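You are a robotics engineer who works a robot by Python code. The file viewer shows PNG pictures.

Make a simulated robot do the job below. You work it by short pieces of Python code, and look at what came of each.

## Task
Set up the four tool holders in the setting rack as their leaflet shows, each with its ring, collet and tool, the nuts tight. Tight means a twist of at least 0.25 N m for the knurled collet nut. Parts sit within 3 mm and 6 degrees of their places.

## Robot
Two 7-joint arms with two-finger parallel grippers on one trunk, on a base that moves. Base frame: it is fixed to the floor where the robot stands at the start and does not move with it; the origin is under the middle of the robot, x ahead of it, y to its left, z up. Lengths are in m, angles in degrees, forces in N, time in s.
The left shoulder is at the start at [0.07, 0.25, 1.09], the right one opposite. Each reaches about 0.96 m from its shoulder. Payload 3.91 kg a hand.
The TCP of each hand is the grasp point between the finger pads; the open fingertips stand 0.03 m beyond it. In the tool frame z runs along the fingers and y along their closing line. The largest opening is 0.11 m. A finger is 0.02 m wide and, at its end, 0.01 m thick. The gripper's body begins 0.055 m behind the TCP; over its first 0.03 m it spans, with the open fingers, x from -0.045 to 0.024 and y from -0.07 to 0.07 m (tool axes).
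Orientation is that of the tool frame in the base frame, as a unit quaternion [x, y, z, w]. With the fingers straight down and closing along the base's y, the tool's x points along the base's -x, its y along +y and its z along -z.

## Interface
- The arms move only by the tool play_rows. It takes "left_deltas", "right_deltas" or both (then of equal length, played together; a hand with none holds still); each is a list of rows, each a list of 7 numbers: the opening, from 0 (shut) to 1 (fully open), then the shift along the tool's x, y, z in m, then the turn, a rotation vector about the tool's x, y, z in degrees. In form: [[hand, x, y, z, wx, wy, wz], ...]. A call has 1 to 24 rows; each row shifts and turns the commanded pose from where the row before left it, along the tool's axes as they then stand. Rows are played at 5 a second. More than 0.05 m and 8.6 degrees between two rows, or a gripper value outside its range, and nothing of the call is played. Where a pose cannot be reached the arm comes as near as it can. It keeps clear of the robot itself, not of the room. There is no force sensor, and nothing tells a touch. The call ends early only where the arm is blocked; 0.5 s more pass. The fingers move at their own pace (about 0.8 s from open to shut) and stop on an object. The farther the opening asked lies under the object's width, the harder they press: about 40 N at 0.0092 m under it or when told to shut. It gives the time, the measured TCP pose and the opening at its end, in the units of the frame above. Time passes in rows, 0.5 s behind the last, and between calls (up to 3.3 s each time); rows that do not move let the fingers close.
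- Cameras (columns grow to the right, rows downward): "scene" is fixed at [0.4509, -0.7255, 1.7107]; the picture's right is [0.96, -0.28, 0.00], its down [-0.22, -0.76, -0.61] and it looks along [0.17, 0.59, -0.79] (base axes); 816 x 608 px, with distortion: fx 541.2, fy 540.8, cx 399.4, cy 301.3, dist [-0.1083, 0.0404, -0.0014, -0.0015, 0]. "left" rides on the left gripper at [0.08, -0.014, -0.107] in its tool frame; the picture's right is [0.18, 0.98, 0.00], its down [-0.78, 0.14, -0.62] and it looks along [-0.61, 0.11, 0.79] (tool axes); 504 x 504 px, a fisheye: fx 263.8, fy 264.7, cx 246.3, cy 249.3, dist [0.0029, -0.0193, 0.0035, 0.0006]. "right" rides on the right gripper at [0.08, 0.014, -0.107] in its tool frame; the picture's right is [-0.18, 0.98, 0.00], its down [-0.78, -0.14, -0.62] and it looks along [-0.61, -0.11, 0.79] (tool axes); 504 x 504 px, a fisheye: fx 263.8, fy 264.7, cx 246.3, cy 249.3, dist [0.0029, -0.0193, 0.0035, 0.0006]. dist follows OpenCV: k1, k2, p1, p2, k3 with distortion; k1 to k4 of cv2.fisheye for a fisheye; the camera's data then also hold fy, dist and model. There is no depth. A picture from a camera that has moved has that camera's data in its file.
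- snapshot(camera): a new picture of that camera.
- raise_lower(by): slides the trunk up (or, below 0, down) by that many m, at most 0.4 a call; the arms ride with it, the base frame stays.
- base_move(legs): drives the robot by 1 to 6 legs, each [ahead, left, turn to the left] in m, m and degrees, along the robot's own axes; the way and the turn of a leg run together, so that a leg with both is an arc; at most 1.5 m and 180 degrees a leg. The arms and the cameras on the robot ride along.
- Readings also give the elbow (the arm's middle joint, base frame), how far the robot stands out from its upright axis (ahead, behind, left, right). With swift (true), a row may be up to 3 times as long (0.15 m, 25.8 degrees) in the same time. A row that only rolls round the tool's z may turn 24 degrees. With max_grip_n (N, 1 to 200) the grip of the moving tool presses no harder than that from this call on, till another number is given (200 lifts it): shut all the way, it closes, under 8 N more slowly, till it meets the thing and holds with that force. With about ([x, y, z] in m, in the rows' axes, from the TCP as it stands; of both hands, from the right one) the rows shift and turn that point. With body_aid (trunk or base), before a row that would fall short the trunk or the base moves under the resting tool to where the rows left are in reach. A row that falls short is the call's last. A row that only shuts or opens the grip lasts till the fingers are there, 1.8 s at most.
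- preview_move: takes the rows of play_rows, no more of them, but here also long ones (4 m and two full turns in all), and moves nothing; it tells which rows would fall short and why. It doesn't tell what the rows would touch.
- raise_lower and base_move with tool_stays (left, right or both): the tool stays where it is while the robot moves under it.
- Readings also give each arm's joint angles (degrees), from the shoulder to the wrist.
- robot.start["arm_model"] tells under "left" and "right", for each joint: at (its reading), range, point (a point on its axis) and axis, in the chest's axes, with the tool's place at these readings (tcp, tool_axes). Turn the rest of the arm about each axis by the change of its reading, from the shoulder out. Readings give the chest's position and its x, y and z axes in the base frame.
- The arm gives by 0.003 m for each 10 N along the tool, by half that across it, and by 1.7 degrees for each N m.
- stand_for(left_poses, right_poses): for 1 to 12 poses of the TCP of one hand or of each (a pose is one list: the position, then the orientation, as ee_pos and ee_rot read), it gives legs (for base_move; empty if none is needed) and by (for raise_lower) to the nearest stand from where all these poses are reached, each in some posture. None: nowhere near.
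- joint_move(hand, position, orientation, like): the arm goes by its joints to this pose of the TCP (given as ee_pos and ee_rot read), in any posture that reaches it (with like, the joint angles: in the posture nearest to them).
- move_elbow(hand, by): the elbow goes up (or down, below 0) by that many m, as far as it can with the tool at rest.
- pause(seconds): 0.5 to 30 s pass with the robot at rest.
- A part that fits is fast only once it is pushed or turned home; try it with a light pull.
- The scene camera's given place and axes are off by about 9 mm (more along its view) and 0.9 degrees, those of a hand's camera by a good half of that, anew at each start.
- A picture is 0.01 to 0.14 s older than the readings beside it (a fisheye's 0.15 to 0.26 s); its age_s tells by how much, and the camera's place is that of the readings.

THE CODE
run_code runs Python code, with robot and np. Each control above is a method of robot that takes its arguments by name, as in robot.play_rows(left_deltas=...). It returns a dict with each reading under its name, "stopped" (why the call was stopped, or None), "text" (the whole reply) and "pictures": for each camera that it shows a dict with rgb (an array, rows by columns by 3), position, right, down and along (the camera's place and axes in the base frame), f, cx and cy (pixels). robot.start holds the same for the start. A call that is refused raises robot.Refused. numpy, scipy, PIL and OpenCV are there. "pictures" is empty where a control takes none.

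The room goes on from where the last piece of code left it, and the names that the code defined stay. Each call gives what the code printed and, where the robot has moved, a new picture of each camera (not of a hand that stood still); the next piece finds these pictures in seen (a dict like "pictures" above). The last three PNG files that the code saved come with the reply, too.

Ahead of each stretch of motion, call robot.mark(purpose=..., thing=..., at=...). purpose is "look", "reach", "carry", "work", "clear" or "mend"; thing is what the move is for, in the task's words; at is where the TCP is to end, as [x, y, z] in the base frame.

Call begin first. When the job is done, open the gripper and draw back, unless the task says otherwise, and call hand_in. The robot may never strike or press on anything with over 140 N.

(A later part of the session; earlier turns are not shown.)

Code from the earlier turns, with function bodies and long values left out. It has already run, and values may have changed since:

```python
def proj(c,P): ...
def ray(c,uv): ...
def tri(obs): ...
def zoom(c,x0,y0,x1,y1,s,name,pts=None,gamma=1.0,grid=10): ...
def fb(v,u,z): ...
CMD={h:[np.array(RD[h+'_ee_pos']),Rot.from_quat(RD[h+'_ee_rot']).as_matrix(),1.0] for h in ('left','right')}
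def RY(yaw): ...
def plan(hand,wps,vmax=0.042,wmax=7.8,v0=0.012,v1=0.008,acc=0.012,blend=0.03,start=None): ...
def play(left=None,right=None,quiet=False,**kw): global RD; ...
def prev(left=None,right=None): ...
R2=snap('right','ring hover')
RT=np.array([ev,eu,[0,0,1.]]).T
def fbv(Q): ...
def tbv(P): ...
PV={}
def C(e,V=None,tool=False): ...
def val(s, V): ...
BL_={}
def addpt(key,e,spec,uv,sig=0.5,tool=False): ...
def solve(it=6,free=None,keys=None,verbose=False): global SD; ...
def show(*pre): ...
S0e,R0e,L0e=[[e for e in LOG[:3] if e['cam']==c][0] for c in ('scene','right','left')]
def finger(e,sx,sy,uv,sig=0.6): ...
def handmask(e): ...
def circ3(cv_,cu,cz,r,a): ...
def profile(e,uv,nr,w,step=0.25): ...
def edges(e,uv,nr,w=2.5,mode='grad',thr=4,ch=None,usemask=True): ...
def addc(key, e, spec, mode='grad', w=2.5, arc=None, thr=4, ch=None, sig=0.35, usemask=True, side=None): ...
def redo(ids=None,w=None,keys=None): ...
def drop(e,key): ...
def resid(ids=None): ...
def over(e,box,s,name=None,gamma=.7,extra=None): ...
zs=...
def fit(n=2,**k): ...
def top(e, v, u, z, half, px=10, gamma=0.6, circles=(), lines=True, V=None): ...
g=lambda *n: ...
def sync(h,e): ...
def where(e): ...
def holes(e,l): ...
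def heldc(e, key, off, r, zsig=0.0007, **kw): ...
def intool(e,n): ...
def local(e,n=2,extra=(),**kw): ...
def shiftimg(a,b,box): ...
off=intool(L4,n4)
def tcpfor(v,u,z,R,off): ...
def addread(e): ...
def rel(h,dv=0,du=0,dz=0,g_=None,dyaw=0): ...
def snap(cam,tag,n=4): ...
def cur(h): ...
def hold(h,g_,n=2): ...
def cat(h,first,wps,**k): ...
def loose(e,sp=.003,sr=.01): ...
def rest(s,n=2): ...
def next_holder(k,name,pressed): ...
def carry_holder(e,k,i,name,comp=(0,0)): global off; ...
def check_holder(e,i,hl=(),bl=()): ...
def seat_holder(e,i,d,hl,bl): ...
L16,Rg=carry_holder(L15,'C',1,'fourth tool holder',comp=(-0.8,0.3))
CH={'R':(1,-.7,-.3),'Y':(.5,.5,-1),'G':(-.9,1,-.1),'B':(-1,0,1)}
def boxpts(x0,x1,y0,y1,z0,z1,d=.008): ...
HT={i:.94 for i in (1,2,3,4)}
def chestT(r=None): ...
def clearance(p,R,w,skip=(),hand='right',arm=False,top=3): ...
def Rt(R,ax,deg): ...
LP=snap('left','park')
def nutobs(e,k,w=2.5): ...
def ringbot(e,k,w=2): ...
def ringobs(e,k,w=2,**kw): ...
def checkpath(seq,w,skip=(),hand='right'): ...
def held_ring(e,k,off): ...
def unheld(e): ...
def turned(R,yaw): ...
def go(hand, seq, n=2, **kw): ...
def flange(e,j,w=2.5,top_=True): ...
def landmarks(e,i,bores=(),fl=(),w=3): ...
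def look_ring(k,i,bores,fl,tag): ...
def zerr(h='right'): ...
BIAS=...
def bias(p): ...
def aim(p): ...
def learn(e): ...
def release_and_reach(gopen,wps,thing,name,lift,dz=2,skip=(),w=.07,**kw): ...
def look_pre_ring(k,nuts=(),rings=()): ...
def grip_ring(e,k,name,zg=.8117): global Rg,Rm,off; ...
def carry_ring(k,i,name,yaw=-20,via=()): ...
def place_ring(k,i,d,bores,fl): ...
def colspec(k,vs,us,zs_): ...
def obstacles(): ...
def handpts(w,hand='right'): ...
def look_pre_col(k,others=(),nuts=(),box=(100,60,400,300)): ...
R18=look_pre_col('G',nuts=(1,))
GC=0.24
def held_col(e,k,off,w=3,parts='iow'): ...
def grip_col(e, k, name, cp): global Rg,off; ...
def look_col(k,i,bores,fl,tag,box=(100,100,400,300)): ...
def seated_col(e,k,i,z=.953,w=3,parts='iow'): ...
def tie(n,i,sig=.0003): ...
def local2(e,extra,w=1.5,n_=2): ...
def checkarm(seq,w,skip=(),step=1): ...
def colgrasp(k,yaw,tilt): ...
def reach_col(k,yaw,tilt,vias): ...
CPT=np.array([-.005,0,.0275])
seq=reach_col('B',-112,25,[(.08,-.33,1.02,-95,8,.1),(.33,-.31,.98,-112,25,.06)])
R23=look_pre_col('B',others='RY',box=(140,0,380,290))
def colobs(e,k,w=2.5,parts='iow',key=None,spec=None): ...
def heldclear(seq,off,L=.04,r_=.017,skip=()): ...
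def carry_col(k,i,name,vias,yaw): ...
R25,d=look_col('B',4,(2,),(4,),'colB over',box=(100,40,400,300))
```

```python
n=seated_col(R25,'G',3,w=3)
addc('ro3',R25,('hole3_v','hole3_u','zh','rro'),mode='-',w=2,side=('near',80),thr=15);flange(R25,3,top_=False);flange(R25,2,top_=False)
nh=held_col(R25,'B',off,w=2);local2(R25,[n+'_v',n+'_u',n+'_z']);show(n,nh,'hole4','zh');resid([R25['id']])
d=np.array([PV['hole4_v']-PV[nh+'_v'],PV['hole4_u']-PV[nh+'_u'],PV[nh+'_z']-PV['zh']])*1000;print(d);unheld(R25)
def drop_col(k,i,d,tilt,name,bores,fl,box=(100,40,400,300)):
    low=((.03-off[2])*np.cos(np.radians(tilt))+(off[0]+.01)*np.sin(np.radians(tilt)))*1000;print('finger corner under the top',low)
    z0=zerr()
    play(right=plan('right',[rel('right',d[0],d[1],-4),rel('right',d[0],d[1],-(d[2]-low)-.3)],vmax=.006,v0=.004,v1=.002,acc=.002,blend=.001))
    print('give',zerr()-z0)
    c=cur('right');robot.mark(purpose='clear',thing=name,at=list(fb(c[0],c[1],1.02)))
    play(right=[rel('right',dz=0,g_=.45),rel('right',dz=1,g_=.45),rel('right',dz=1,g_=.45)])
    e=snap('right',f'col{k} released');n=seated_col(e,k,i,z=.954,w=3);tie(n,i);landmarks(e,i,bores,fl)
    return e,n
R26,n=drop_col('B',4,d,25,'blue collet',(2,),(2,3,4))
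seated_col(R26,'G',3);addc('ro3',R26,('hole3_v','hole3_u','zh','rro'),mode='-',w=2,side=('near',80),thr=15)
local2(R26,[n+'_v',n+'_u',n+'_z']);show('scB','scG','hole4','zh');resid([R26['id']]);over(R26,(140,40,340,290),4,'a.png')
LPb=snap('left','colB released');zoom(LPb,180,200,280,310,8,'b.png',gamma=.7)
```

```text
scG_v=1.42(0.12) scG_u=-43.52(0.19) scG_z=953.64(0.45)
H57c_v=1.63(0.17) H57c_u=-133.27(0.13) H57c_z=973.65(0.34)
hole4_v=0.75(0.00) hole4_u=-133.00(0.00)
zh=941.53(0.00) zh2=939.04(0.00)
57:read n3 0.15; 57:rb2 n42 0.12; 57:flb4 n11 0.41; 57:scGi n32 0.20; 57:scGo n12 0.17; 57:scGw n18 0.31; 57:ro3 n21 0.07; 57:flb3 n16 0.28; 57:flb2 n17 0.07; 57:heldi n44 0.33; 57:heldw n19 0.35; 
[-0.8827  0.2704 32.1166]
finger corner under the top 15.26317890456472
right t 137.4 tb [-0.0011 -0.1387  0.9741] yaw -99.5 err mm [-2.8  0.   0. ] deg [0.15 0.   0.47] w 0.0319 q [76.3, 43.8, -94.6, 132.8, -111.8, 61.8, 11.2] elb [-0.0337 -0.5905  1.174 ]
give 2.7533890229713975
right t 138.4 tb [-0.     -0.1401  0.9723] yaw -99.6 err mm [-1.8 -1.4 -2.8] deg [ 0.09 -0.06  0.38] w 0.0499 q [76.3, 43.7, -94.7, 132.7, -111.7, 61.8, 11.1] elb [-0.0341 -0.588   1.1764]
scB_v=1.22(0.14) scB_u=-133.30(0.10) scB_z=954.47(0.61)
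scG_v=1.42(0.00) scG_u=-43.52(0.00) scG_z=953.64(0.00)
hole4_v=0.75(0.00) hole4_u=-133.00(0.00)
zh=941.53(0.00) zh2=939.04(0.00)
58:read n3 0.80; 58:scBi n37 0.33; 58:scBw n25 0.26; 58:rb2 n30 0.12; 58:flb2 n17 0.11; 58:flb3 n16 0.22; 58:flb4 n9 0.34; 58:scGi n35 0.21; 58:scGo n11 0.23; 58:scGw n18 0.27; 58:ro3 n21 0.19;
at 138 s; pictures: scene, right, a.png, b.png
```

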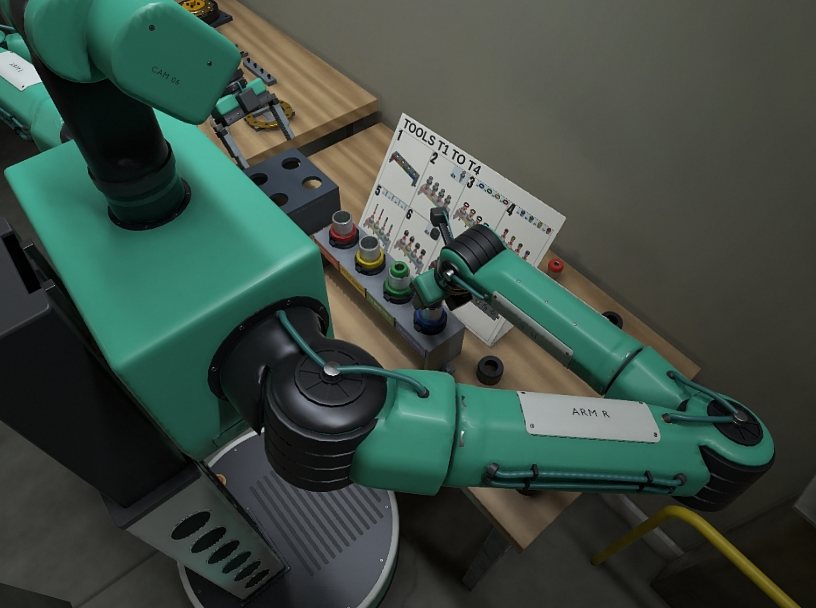

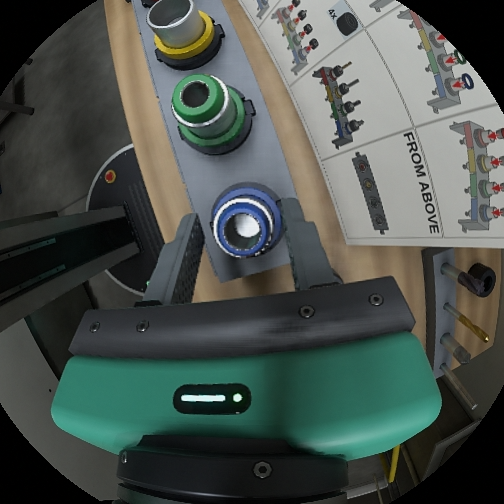

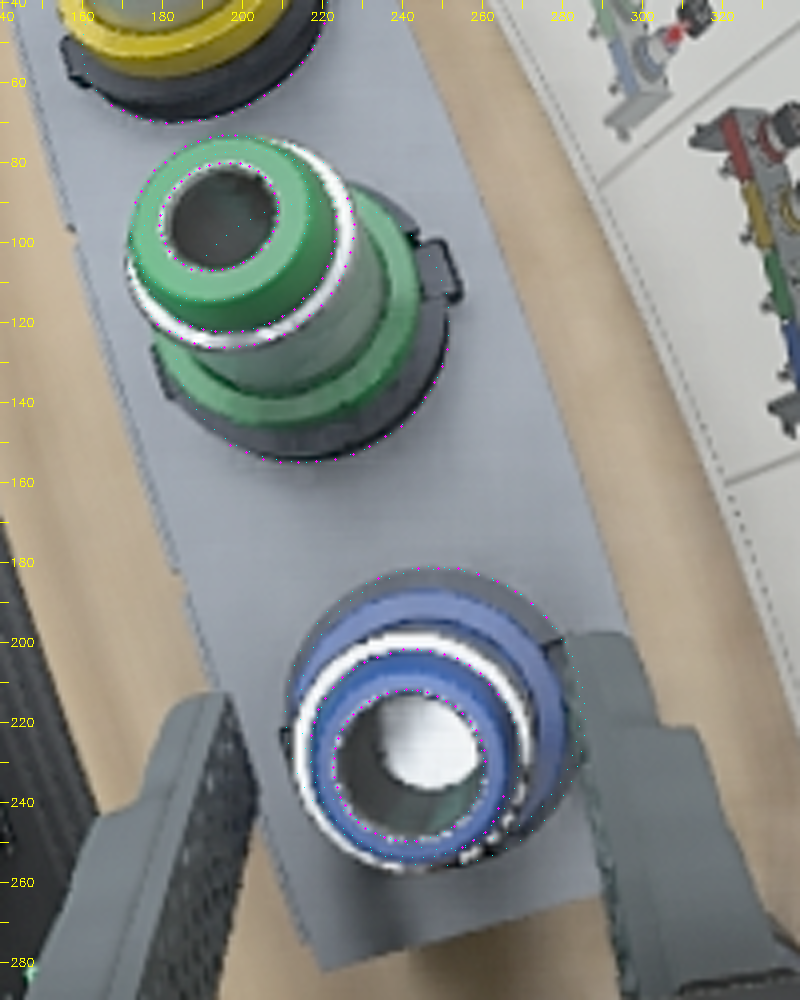

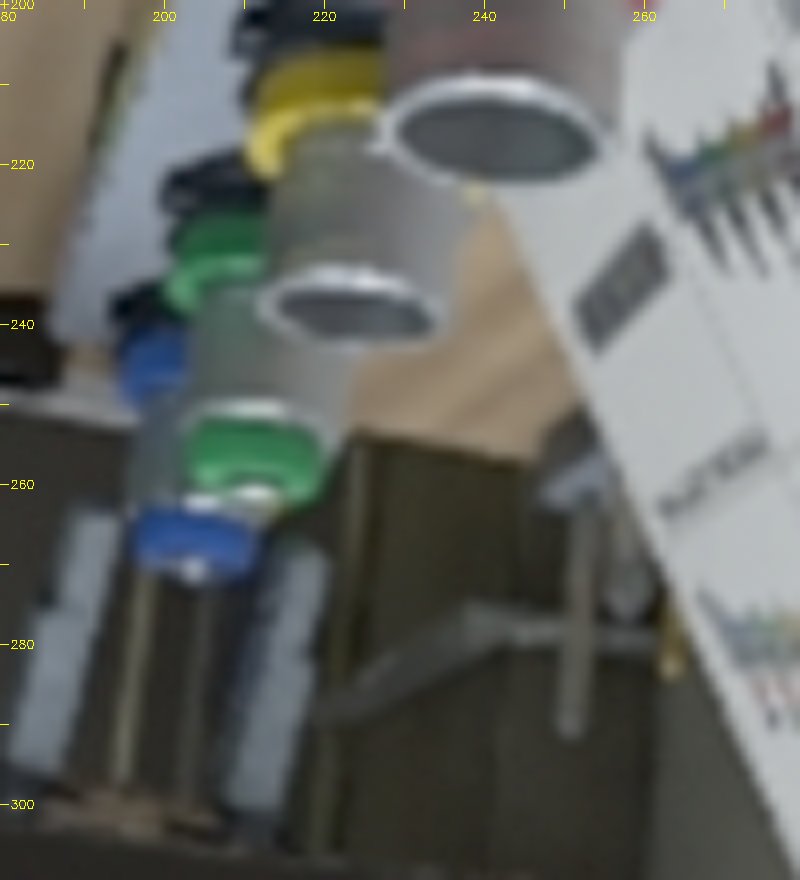

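```python
HT[4]=.955
seq=reach_col('R',-114,32,[(.08,-.33,1.02,-106,28,.1),(.33,-.29,.98,-114,32,.06)])
print([clearance(p,R,.05,skip=('colR',),top=1)[0] for p,R,_ in seq])
assert checkpath(seq[2:],.05,skip=('colR',))[0]>=14 and checkarm(seq,.05)[0][0]>=14
robot.mark(purpose='reach',thing='red collet',at=list(seq[-1][0]))
go('right',seq)
R27=look_pre_col('R',others='Y',box=(100,40,380,290))
```

```text
18 (22, 'body', 'wall', 13) ((32, 'leaflet', 15), [68.0, 25.0, -89.0, 62.0, -85.0, 46.0, -37.0], array([ 0.0147, -0.4778,  1.1088]))
right 18 every row is in reach
[(0, 'finger', 'holder4'), (18, 'finger', 'holder4'), (34, 'finger', 'holder4'), (44, 'finger', 'holder4'), (69, 'finger', 'holder4'), (106, 'finger', 'holder4'), (108, 'finger', 'leaflet'), (78, 'finger', 'tDrill'), (59, 'finger', 'tDrill'), (63, 'finger', 'tDrill'), (65, 'finger', 'tEnd'), (46, 'body', 'wall'), (28, 'body', 'wall'), (25, 'body', 'wall'), (23, 'body', 'wall'), (22, 'body', 'wall'), (22, 'body', 'wall'), (22, 'body', 'wall')]
right t 143.1 tb [ 0.3409 -0.177   0.8361] yaw -113.5 err mm [ 0.3 -0.4 -0.4] deg [-0.05  0.21  0.63] w 0.0499 q [67.7, 25.7, -89.0, 63.3, -85.0, 45.6, -36.9] elb [ 0.0135 -0.483   1.1103]
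60 right TCP [ 340.7 -177.2  835.9] yaw -113.58 lean v,u [12.1  27.74] reading [ 340.9 -177.   836.1] corr [-0.03  0.17 -0.72 -2.8  -1.76 -0.52]
60:read n3 0.27; 60:colRi n27 0.51; 60:colRw n18 0.93; 60:colYi n26 0.24; 60:colYw n18 0.15; 
colR_v=345.18(0.00) colR_u=-167.93(0.00)
bias [ 0.1 -0.6 -0.6]
at 143 s; pictures: scene, right, a.png
```

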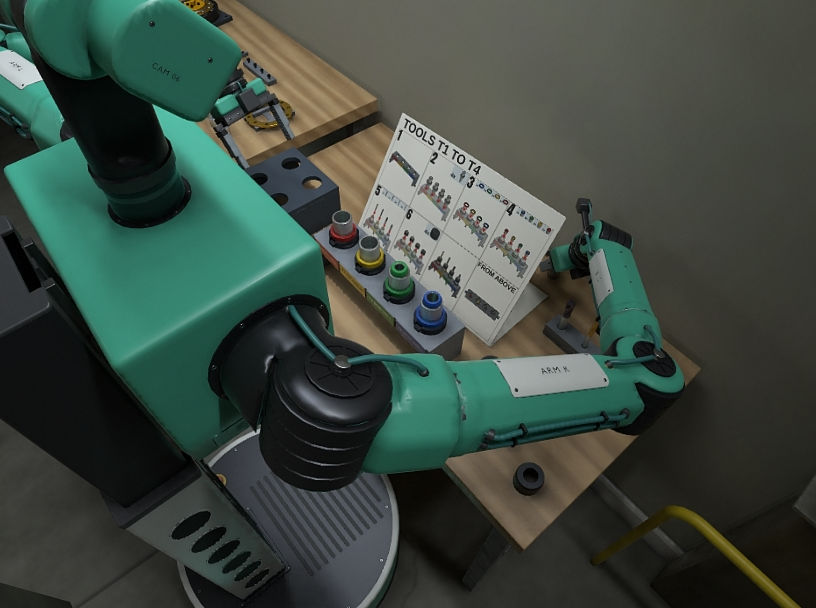

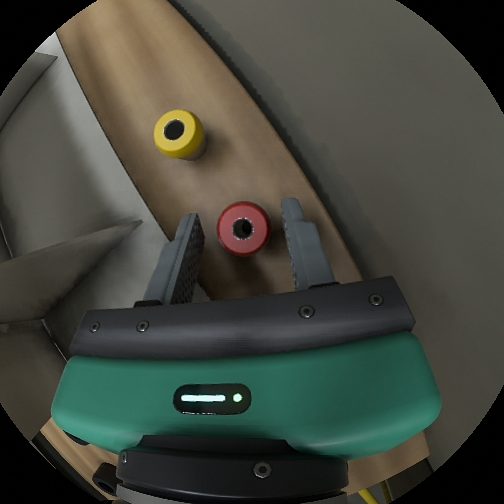

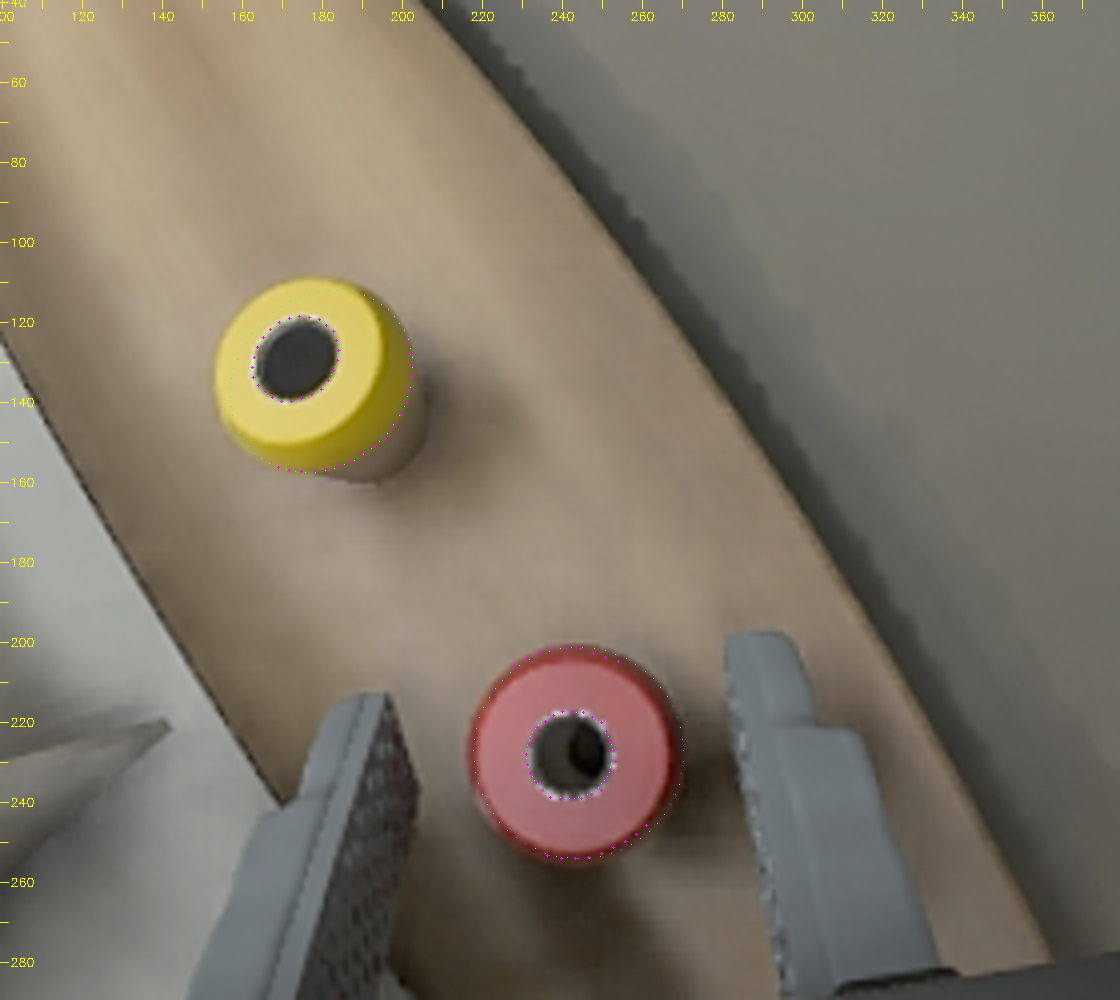

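```python
CPT=np.array([-.005,-.0004,.0272])
R28=grip_col(R27,'R','red collet',CPT)
carry_col('R',1,'red collet',[(.325,-.28,1.0,-114,.05),(.04,-.28,1.045,-105,.1)],-95)
R29,d=look_col('R',1,(),(1,),'colR over',box=(100,40,400,300));learn(R29)
```

```text
shift [ 0.7811 -0.1914 -1.6467]
right t 144.5 tb [ 0.3409 -0.1784  0.8363] yaw -113.4 err mm [-0.5 -1.6  1.4] deg [0.44 0.03 0.66] w 0.0326 q [67.4, 25.8, -88.8, 63.2, -84.8, 45.4, -37.4] elb [ 0.0103 -0.4824  1.1074]
off [ 0.8015 -0.401  17.8762] [ 0.3004 -0.6219 18.207 ]
61:read n3 0.54; 61:heldi n27 0.40; 61:heldw n14 0.70; 
23 (18, 'finger', 'holder1', 22) ((32, 'leaflet', 1), [77.0, 4.0, -93.0, 107.0, -115.0, 59.0, 21.0], array([ 0.0613, -0.3364,  1.1571])) (15, 'holder3', 15)
right 23 every row is in reach
right t 149.9 tb [0.005  0.1284 0.9875] yaw -94.4 err mm [-1.8 -0.6 -1.1] deg [ 0.03 -0.41  0.31] w 0.0326 q [77.3, 4.6, -94.2, 107.6, -115.5, 58.8, 21.7] elb [ 0.0611 -0.3384  1.1613]
62 right TCP [  4.7 128.3 988.2] yaw -94.44 lean v,u [ 2.83 30.2 ] reading [  5.  128.4 987.5] corr [ 0.21  0.24  0.24 -0.12 -0.68  0.02]
62:read n3 0.37; 62:heldi n27 0.45; 62:heldw n22 0.83; 
in tool [-0.1176 -0.8107 18.8201]
to go v,u; top over rim [-0.7661 -1.4483 30.6072]
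bias [-2.1 -0.7 -0.5]
at 150 s; pictures: scene, right, a.png
```

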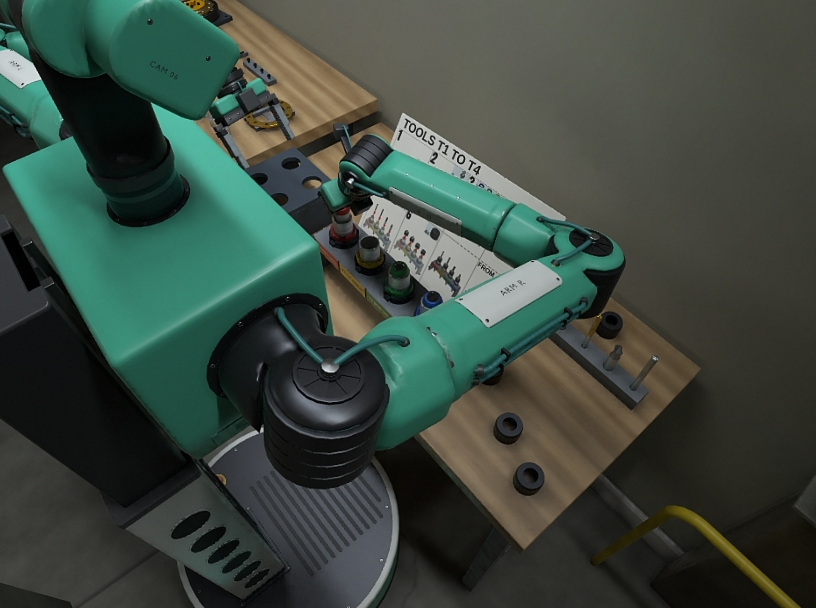

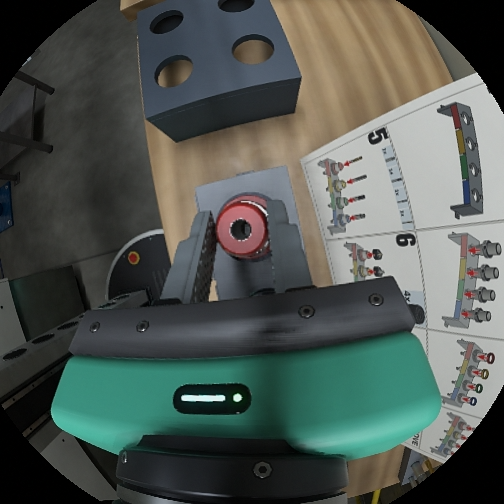

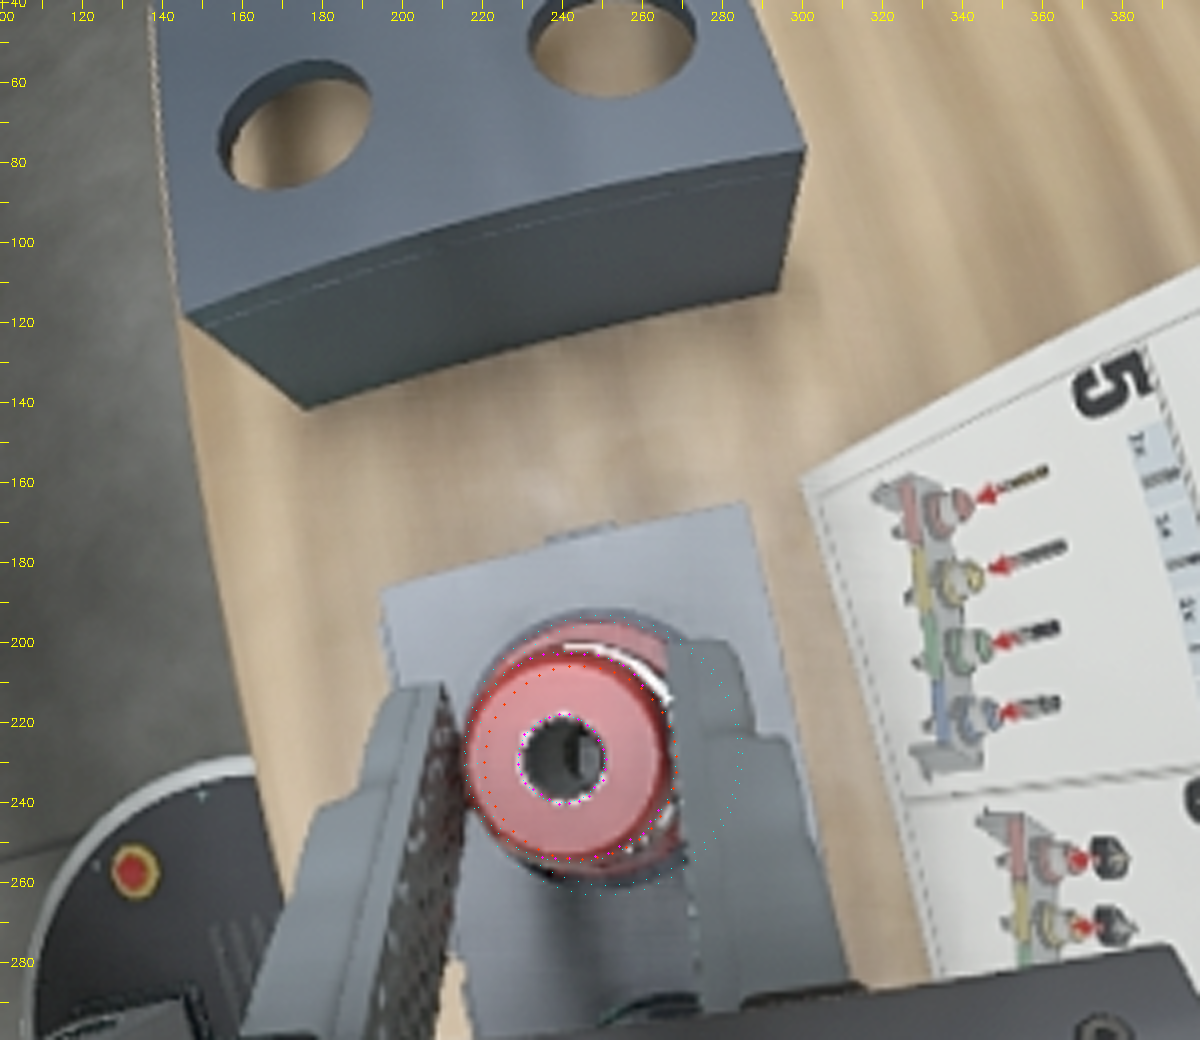

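```python
e=R29
for k,uv in (('rackc2',(194.5,187.3)),('rackc',(285.5,165)),('boxc',(301,76)),('boxc2',(145.5,118))): addpt('p'+k,e,(k+'_v',k+'_u',zs[k]),uv,.7)
for k in 'AB': addc('sh'+k,e,(f'h{k}_v',f'h{k}_u','zs','rsh'),mode='+',ch=(-.3,.2,1),w=4,thr=3)
nh=held_col(e,'R',off,w=2);local(e,w=3)
addc('flo1',e,('hole1_v','hole1_u','zfl','rfl'),mode='+',w=3,arc=(60,150),thr=6)
local(e,w=1.5);where(e);resid([e['id']]);print(intool(e,nh)*1000)
d=np.array([PV['hole1_v']-PV[nh+'_v'],PV['hole1_u']-PV[nh+'_u'],PV[nh+'_z']-PV['zh']])*1000;print(d)
over(e,(140,30,320,290),4,'a.png',extra=circ3(*g('hole1_v','hole1_u','zh','rro'),np.linspace(0,6.28,40)));unheld(e)
LPb=snap('left','colR over');zoom(LPb,200,170,290,280,8,'b.png',gamma=.7)
```

```text
62 right TCP [  4.7 126.6 988.6] yaw -94.42 lean v,u [ 2.81 30.26] reading [  5.  128.4 987.5] corr [ 0.88 -1.33  0.67  0.99 -0.15  0.45]
62:read n3 1.63; 62:prackc2 n2 0.82; 62:prackc n2 0.19; 62:pboxc n2 0.54; 62:pboxc2 n2 0.50; 62:shA n43 0.42; 62:shB n45 0.26; 62:heldi n27 0.39; 62:heldw n22 0.80; 62:flo1 n12 0.45; 
[-0.1895 -0.7727 18.9618]
[-0.8239  0.2348 30.8943]
at 150 s; pictures: a.png, b.png
```

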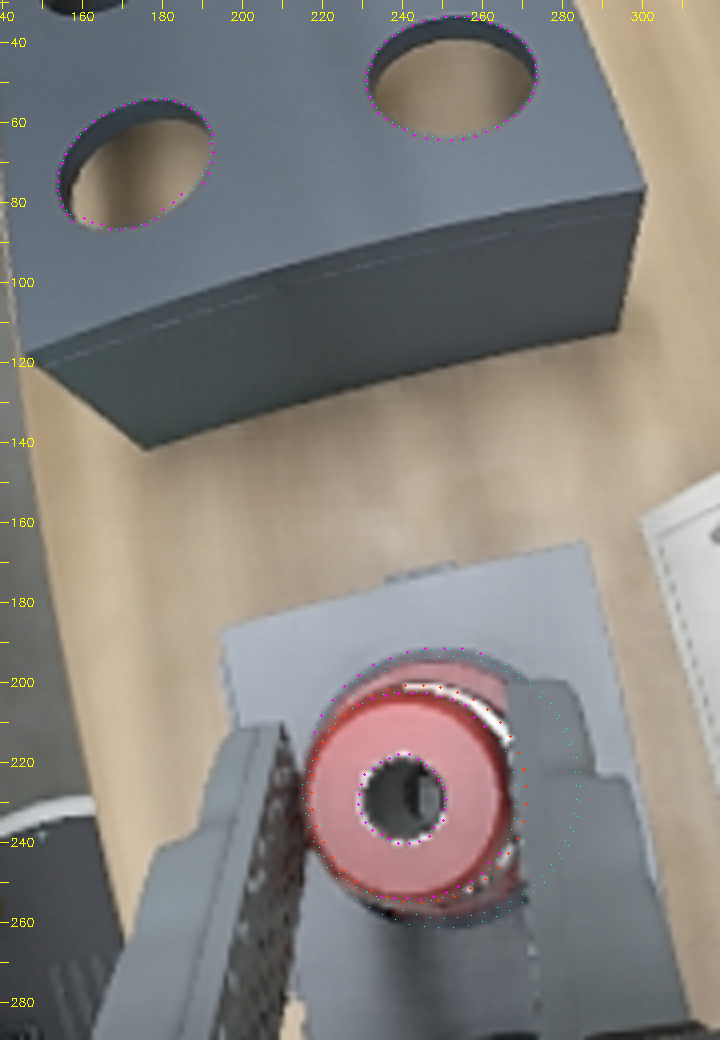

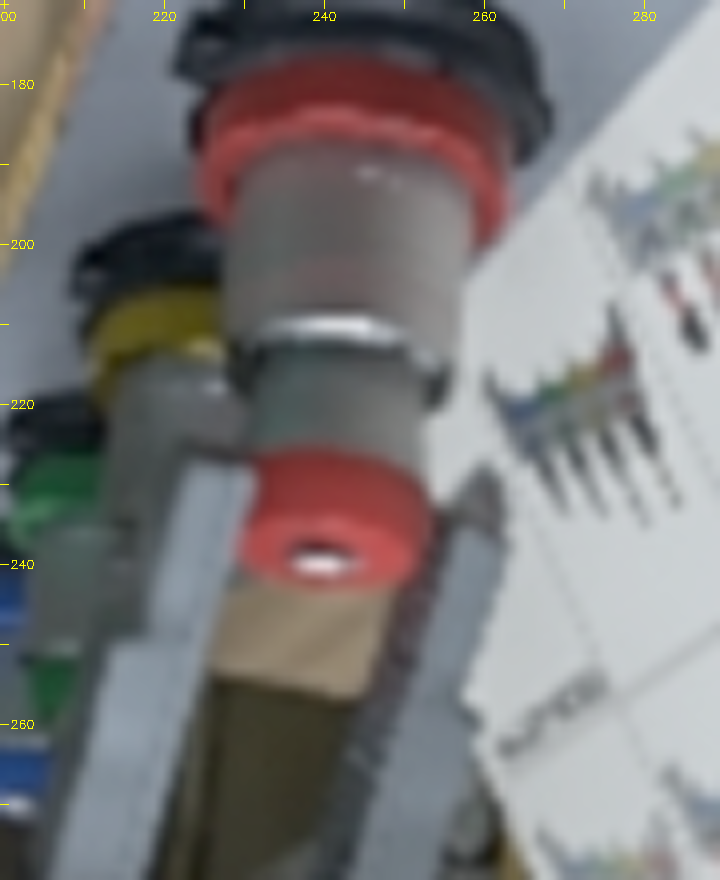

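```python
BIAS.pop();learn(R29)
R30,n=drop_col('R',1,d,32,'red collet',(),())
e=R30
for k in 'AB': addc('sh'+k,e,(f'h{k}_v',f'h{k}_u','zs','rsh'),mode='+',ch=(-.3,.2,1),w=4,thr=3)
addc('flo1',e,('hole1_v','hole1_u','zfl','rfl'),mode='+',w=4,arc=(60,150),thr=6)
local2(e,[n+'_v',n+'_u',n+'_z'],w=2);show(n,'hole1','zh');resid([e['id']]);over(e,(170,150,320,290),5,'a.png')
LPb=snap('left','colR released');zoom(LPb,200,170,290,280,8,'b.png',gamma=.7,pts=proj(C(LP),fbv(circ3(*g('hole1_v','hole1_u'),PV['zh']+.012,.0142,np.linspace(0,6.28,30)))))
```

```text
bias [-2.1 -2.4 -0. ]
finger corner under the top 15.459436593005936
right t 151.1 tb [0.0033 0.1282 0.9738] yaw -94.4 err mm [-2.7 -1.1  0.9] deg [ 0.3  -0.29  0.35] w 0.0326 q [76.0, 4.7, -95.2, 107.1, -117.1, 57.9, 21.7] elb [ 0.0576 -0.3375  1.1518]
give 2.0348347440627412
right t 152.1 tb [0.0034 0.1277 0.9738] yaw -94.6 err mm [-2.6 -1.6 -0.1] deg [ 0.18 -0.2   0.29] w 0.0494 q [76.0, 4.7, -95.2, 107.1, -116.9, 57.9, 21.6] elb [ 0.0591 -0.3389  1.153 ]
scR_v=4.39(0.19) scR_u=136.22(0.13) scR_z=953.77(0.84)
hole1_v=4.03(0.00) hole1_u=136.73(0.00)
zh=941.53(0.00) zh2=939.04(0.00)
64:read n3 1.79; 64:scRi n26 0.45; 64:scRw n30 0.94; 64:shA n45 0.32; 64:shB n47 0.27; 64:flo1 n12 0.38;
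at 152 s; pictures: scene, right, a.png, b.png
```

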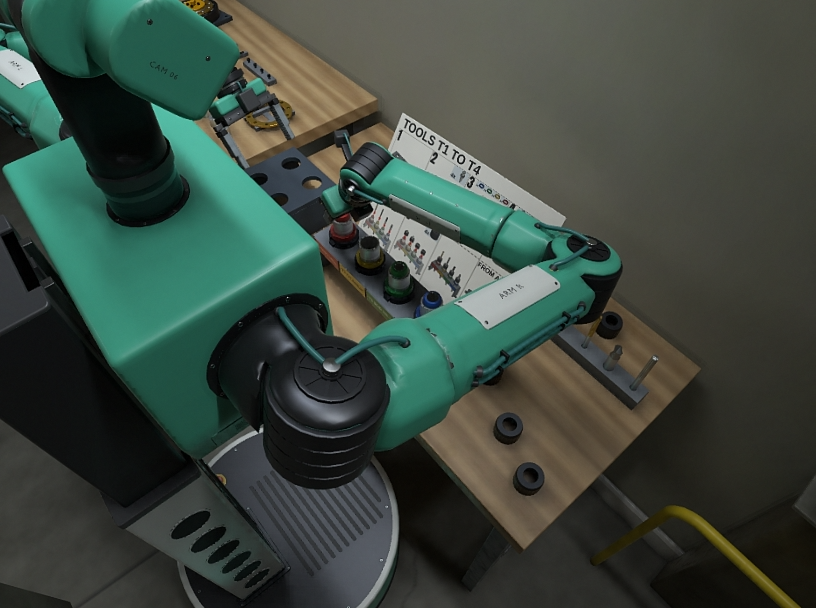

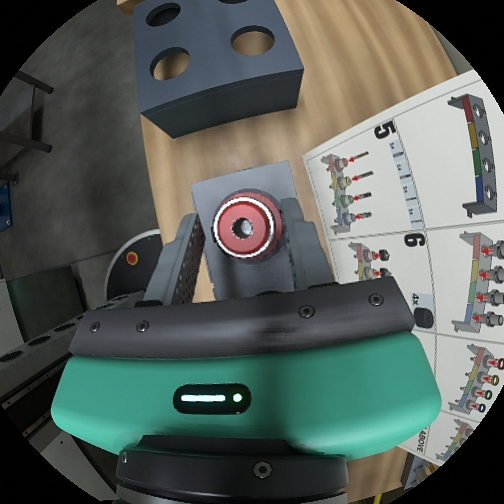

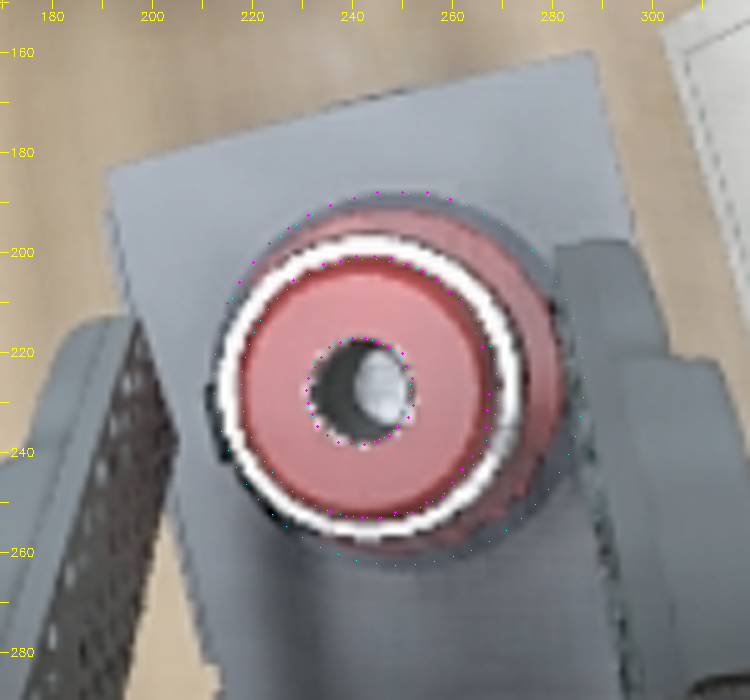

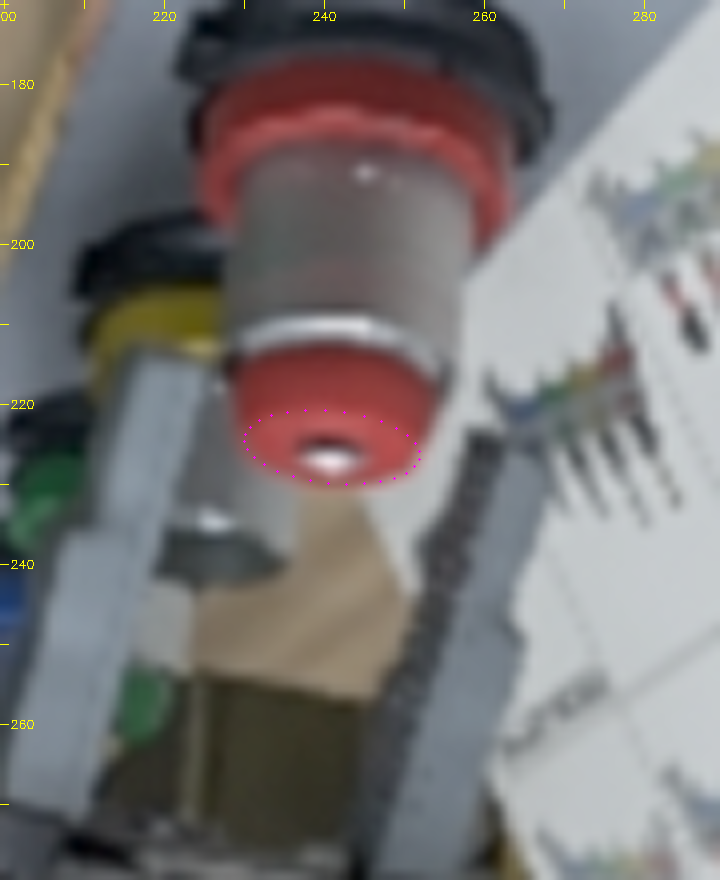

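```python
HT[1]=.955
for yaw,tilt in ((-103,46),(-102,48)):
    G,RG=colgrasp('Y',yaw,tilt);G=aim(G+[0,0,.001]);c=cur('right');R=CMD['right'][1]
    wps=[(fb(c[0],c[1],1.02),R,.45),(fb(.04,-.30,1.02),Rt(RY(-100),'y',40),.45,.1),(fb(.335,-.27,.97),RG,.45,.06),(G+RT@np.array([0,-.045,.03]),RG,.45,.03),(G,RG,.45)]
    seq=plan('right',wps,vmax=.049,wmax=8.2,v0=.01,v1=.005,acc=.014)
    print(len(seq),checkpath(seq[2:],.05,skip=('colY',)),checkarm(seq,.05));prev(right=seq)
    print([clearance(p,R,.05,skip=('colY',),top=1)[0] for p,R,_ in seq[-10:]])
```

```text
22 (22, 'body', 'wall', 16) ((25, 'leaflet', 21), [63.0, 19.0, -84.0, 54.0, -66.0, 43.0, -64.0], array([ 0.0156, -0.4355,  1.0801]))
right 22 every row is in reach
[(58, 'finger', 'leaflet'), (42, 'finger', 'leaflet'), (47, 'finger', 'leaflet'), (46, 'body', 'wall'), (24, 'body', 'wall'), (23, 'body', 'wall'), (22, 'body', 'wall'), (22, 'body', 'wall'), (22, 'body', 'wall'), (22, 'body', 'wall')]
22 (22, 'body', 'wall', 15) ((31, 'leaflet', 21), [62.0, 19.0, -83.0, 53.0, -64.0, 44.0, -68.0], array([ 0.0131, -0.4351,  1.0749]))
right 22 every row is in reach
[(58, 'finger', 'leaflet'), (42, 'finger', 'leaflet'), (46, 'finger', 'leaflet'), (46, 'body', 'wall'), (24, 'body', 'wall'), (22, 'body', 'wall'), (22, 'body', 'wall'), (22, 'body', 'wall'), (22, 'body', 'wall'), (22, 'body', 'wall')]
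at 152 s; pictures: scene
```

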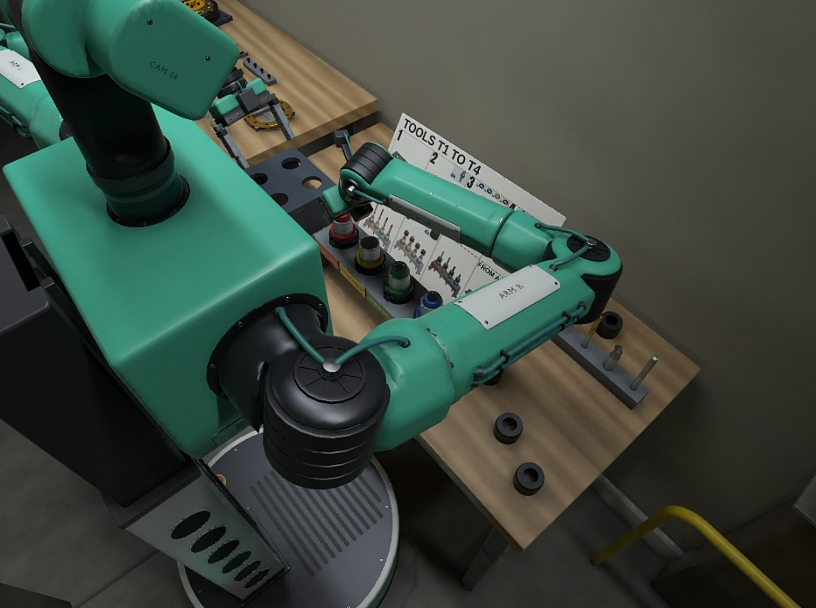

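```python
P,rs=tri([(C(R23),(103.5,150)),(C(R27),(141.5,220.5)),(C(R2),(397,32.5))]);rib=tbv(P)[0];print('rib tip',rib,np.round(rs,1).tolist())
P2,rs=tri([(C(R23),(17,259)),(C(R27),(30,325))]);print('rib foot',tbv(P2),np.round(rs,1).tolist())
_obst2=obstacles
def obstacles():
    ob=_obst2();A=np.array([rib[0],rib[1],.78]);B=np.array([.249,rib[1],1.04])
    def f(Q):
        t=np.clip((Q-A)@(B-A)/np.sum((B-A)**2),0,1);return np.linalg.norm(Q-(A+t[:,None]*(B-A)),axis=1)
    ob['rib']=f;return ob
G,RG=colgrasp('Y',-102,47);G=aim(G+[0,0,.001]);c=cur('right');R=CMD['right'][1]
wps=[(fb(c[0],c[1],1.02),R,.45),(fb(.04,-.30,1.02),Rt(RY(-100),'y',40),.45,.1),(fb(.335,-.27,.97),RG,.45,.06),(G-.06*RG[:,2],RG,.45,.025),(G,RG,.45)]
seq=plan('right',wps,vmax=.049,wmax=8.2,v0=.01,v1=.005,acc=.014)
cl,ca=checkpath(seq[2:],.05,skip=('colY',)),checkarm(seq,.05);print(len(seq),cl,ca)
print([clearance(p,R,.05,skip=('colY','wall'),top=1)[0] for p,R,_ in seq[-10:]])
```

```text
rib tip [ 0.2755 -0.1171  0.7805] [[-0.4, -0.4], [-0.1, -0.0], [-0.3, 0.2]]
rib foot [[ 0.1234 -0.1338  0.8075]] [[-7.8, 1.7], [8.3, -1.6]]
22 (9, 'body', 'rib', 19) ((28, 'leaflet', 21), [63.0, 19.0, -83.0, 53.0, -65.0, 44.0, -67.0], array([ 0.0146, -0.4342,  1.0772]))
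[(58, 'finger', 'leaflet'), (43, 'finger', 'leaflet'), (46, 'finger', 'leaflet'), (68, 'finger', 'leaflet'), (54, 'body', 'leaflet'), (44, 'body', 'leaflet'), (33, 'finger', 'rib'), (23, 'finger', 'rib'), (10, 'body', 'rib'), (9, 'body', 'rib')]
at 152 s; pictures: none, as the robot has not moved
```

```python
def onplane(c,uv,P0,n):
    D=ray(c,uv);t=((P0-c['position'])@n)/(D@n);return tbv(c['position']+D*t[:,None])
nl=RT@np.array([-np.sin(np.radians(2.8)),np.cos(np.radians(2.8)),0])*np.array([1,1,1]);nl=RT@np.array([-0.049,0.9988,0])
print(onplane(C(R2),[(397,32.5),(383,16),(370,1)],fbv(rib)[0],nl))
print(onplane(C(R23),[(103.5,150),(60,154),(2,166)],fbv(rib)[0],nl))
zoom(R23,0,0,200,360,3,'a.png',gamma=.7);zoom(R27,0,30,220,400,3,'b.png',gamma=.7)
```

```text
[[ 0.2753 -0.1171  0.7818]
 [ 0.2417 -0.1188  0.7758]
 [ 0.2104 -0.1203  0.7728]]
[[ 0.2751 -0.1171  0.7794]
 [ 0.2648 -0.1176  0.8252]
 [ 0.2516 -0.1183  0.8719]]
at 152 s; pictures: a.png, b.png
```

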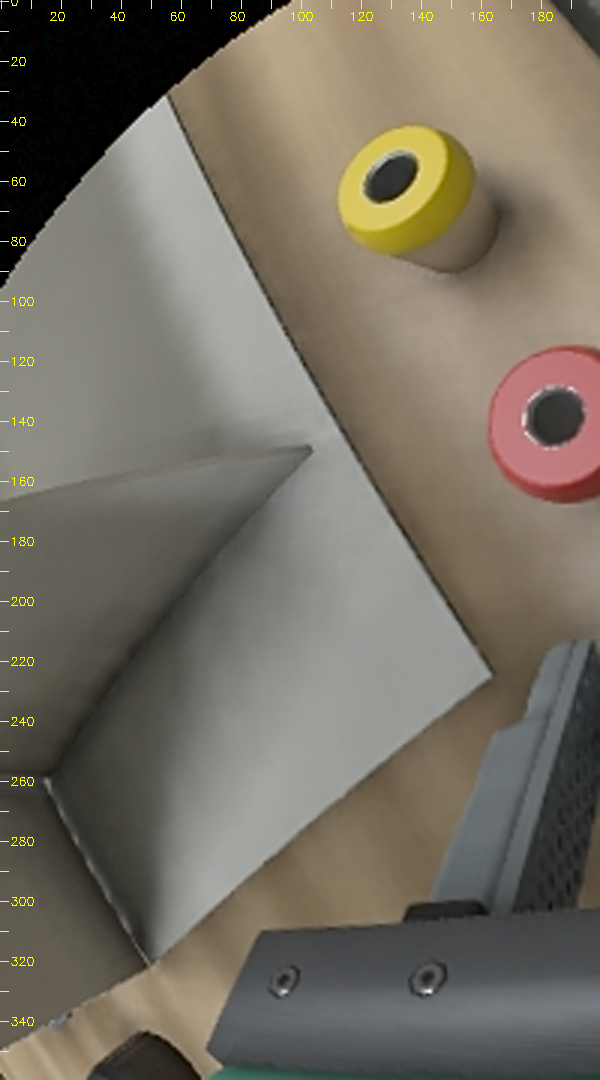

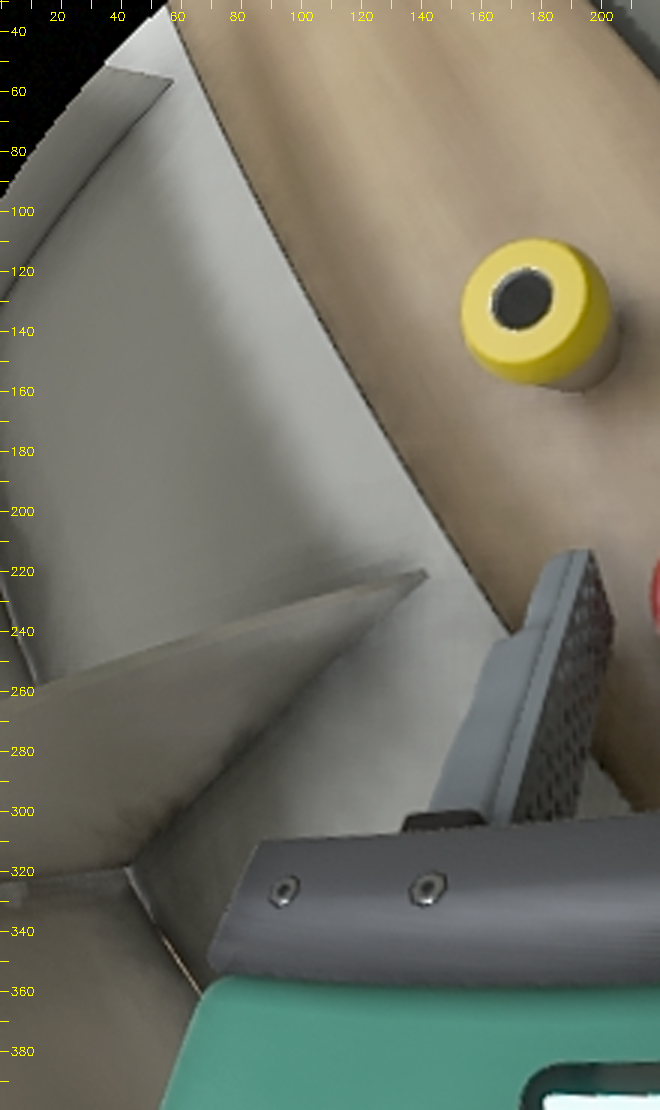

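```python
def obstacles():
    ob=_obst2();A=np.array([.276,rib[1],.78]);B=np.array([.224,rib[1],.99])
    def f(Q):
        t=np.clip((Q-A)@(B-A)/np.sum((B-A)**2),0,1);return np.linalg.norm(Q-(A+t[:,None]*(B-A)),axis=1)
    ob['rib']=f;return ob
cl=checkpath(seq[2:],.05,skip=('colY',));print(cl);assert cl[0]>=18
robot.mark(purpose='reach',thing='yellow collet',at=list(seq[-1][0]))
go('right',seq)
R31=look_pre_col('Y',box=(120,120,380,300))
```

```text
(21, 'body', 'rib', 19)
right t 157.0 tb [ 0.3389 -0.1068  0.8325] yaw -101.8 err mm [ 0.  -0.3  0. ] deg [-0.23 -0.08  0.17] w 0.0494 q [63.7, 19.5, -85.2, 55.0, -63.9, 42.7, -66.3] elb [ 0.0162 -0.4397  1.0826]
66 right TCP [ 338.6 -107.   832.1] yaw -101.67 lean v,u [ 8.66 40.91] reading [ 338.9 -106.8  832.5] corr [-0.56  0.81  0.01  0.21  0.06  0.25]
66:read n3 0.46; 66:colYi n30 0.20; 66:colYw n27 0.29; 
colY_v=341.99(0.00) colY_u=-90.98(0.00)
bias [-0.2 -0.5 -0.3]
at 157 s; pictures: scene, right, a.png
```

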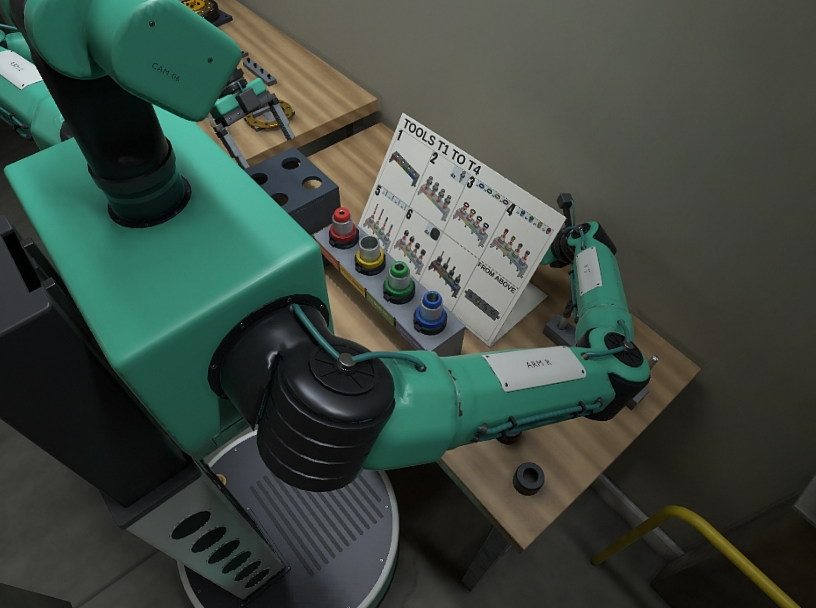

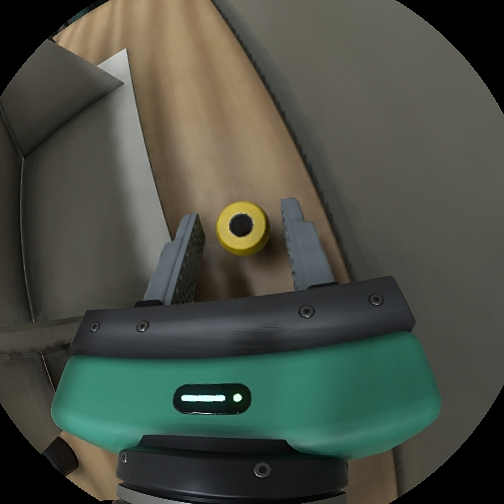

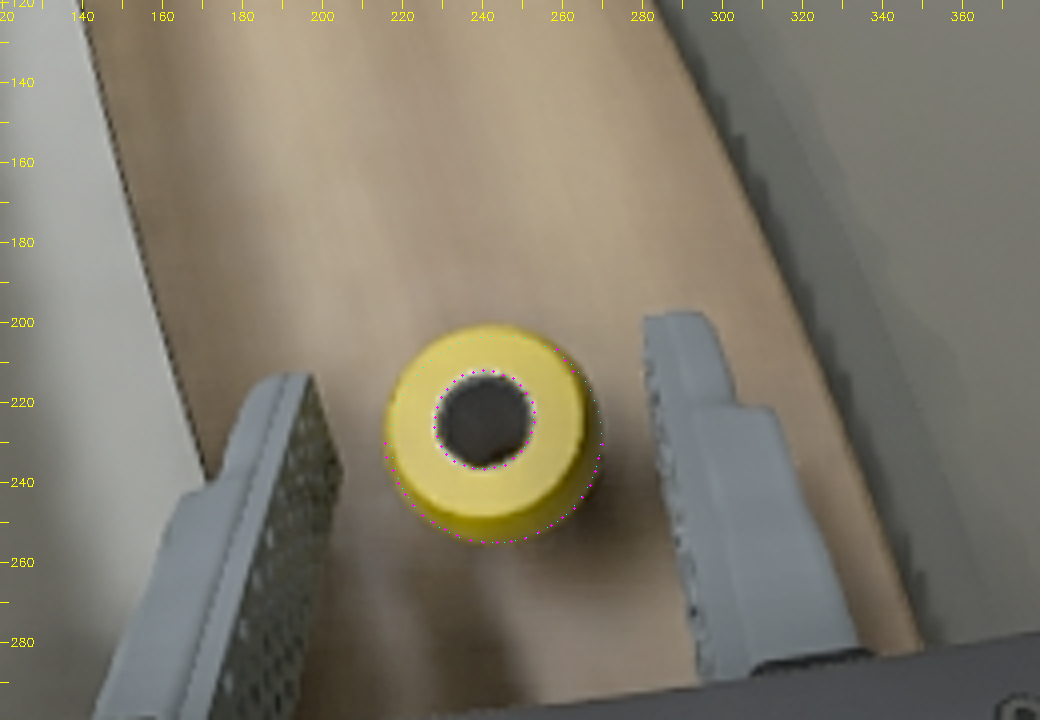

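```python
R32=grip_col(R31,'Y','yellow collet',CPT)
c=cur('right');Rp_=turned(Rg,-95);i=2;E=aim(tcpfor(*g('hole2_v','hole2_u'),PV['zh']+.031,Rp_,off))
wps=[(fb(c[0]-.003,c[1]-.012,c[2]+.035),Rg,GC,.015),(fb(.33,-.28,1.0),Rg,GC,.06),(fb(.04,-.28,1.045),turned(Rg,-98),GC,.1),(np.r_[E[:2],1.045],Rp_,GC,.025),(E,Rp_,GC)]
seq=plan('right',wps,vmax=.049,v0=.007,v1=.004,acc=.013)
cl=checkpath(seq,.033);ca=checkarm(seq,.033);ch=heldclear(seq[:-1],off,skip=('holder2',));print(len(seq),cl,ca,ch);prev(right=seq)
assert cl[0]>=10 and ca[0][0]>=15 and ch[0]>=12
robot.mark(purpose='carry',thing='yellow collet',at=list(E-[0,0,.017]))
go('right',seq)
def station_marks(e,js,w=3):
    for j in js:
        k='RYGB'[j-1]
        if f'sc{k}_v' in PV: seated_col(e,k,j,w=w);addc(f'ro{j}',e,(f'hole{j}_v',f'hole{j}_u','zh','rro'),mode='-',w=2,side=('near',70),thr=15)
        flange(e,j,w=w,top_=False)
R33=snap('right','colY over');e=R33;station_marks(e,(1,));nh=held_col(e,'Y',off,w=2);local(e,w=2)
over(e,(100,20,400,300),4,'a.png',extra=np.vstack([circ3(*g('hole2_v','hole2_u','zh','rro'),np.linspace(0,6.28,40)),circ3(*g('hole2_v','hole2_u','zfl','rfl'),np.linspace(0,6.28,40))]))
where(e);resid([e['id']]);print(intool(e,nh)*1000)
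d=np.array([PV['hole2_v']-PV[nh+'_v'],PV['hole2_u']-PV[nh+'_u'],PV[nh+'_z']-PV['zh']])*1000;print(d);unheld(e);learn(e)
```

```text
shift [ 0.3152 -0.1068 -1.336 ]
right t 158.4 tb [ 0.3383 -0.1068  0.8306] yaw -101.7 err mm [-0.9 -0.1 -0.5] deg [ 0.06 -0.12  0.14] w 0.0324 q [63.5, 19.5, -85.0, 54.7, -63.8, 42.7, -66.8] elb [ 0.0191 -0.4432  1.0794]
off [ 3.0144 -0.3729 19.6927] [ 2.678  -0.4873 18.8582]
67:read n3 0.09; 67:heldi n31 0.21; 67:heldw n19 0.30; 
21 (17, 'finger', 'holder2', 20) ((30, 'leaflet', 0), [68.0, 25.0, -91.0, 121.0, -124.0, 46.0, 17.0], array([ 0.0177, -0.4755,  1.1119])) (22, 'holder3', 15)
right 21 every row is in reach
right t 163.1 tb [0.0028 0.0319 0.9839] yaw -94.6 err mm [-1.7 -0.8 -0.4] deg [-0.09 -0.09  0.38] w 0.0324 q [70.7, 24.9, -93.5, 122.1, -124.4, 44.1, 18.3] elb [ 0.0204 -0.4751  1.1266]
68 right TCP [  2.8  31.6 983.4] yaw -94.56 lean v,u [ 3.52 41.6 ] reading [  2.8  31.9 983.9] corr [ 0.9   0.42 -0.3  -0.86 -2.76 -2.59]
68:read n3 0.46; 68:scRi n18 0.24; 68:scRo n10 0.20; 68:scRw n17 0.34; 68:ro1 n14 0.51; 68:flb1 n17 0.13; 68:heldi n31 0.20; 68:heldw n19 0.42; 
[ 2.9294 -0.5078 18.4965]
[-1.1072 -0.1661 31.3813]
bias [-1.7 -1.1 -0.9]
at 163 s; pictures: scene, right, a.png
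```

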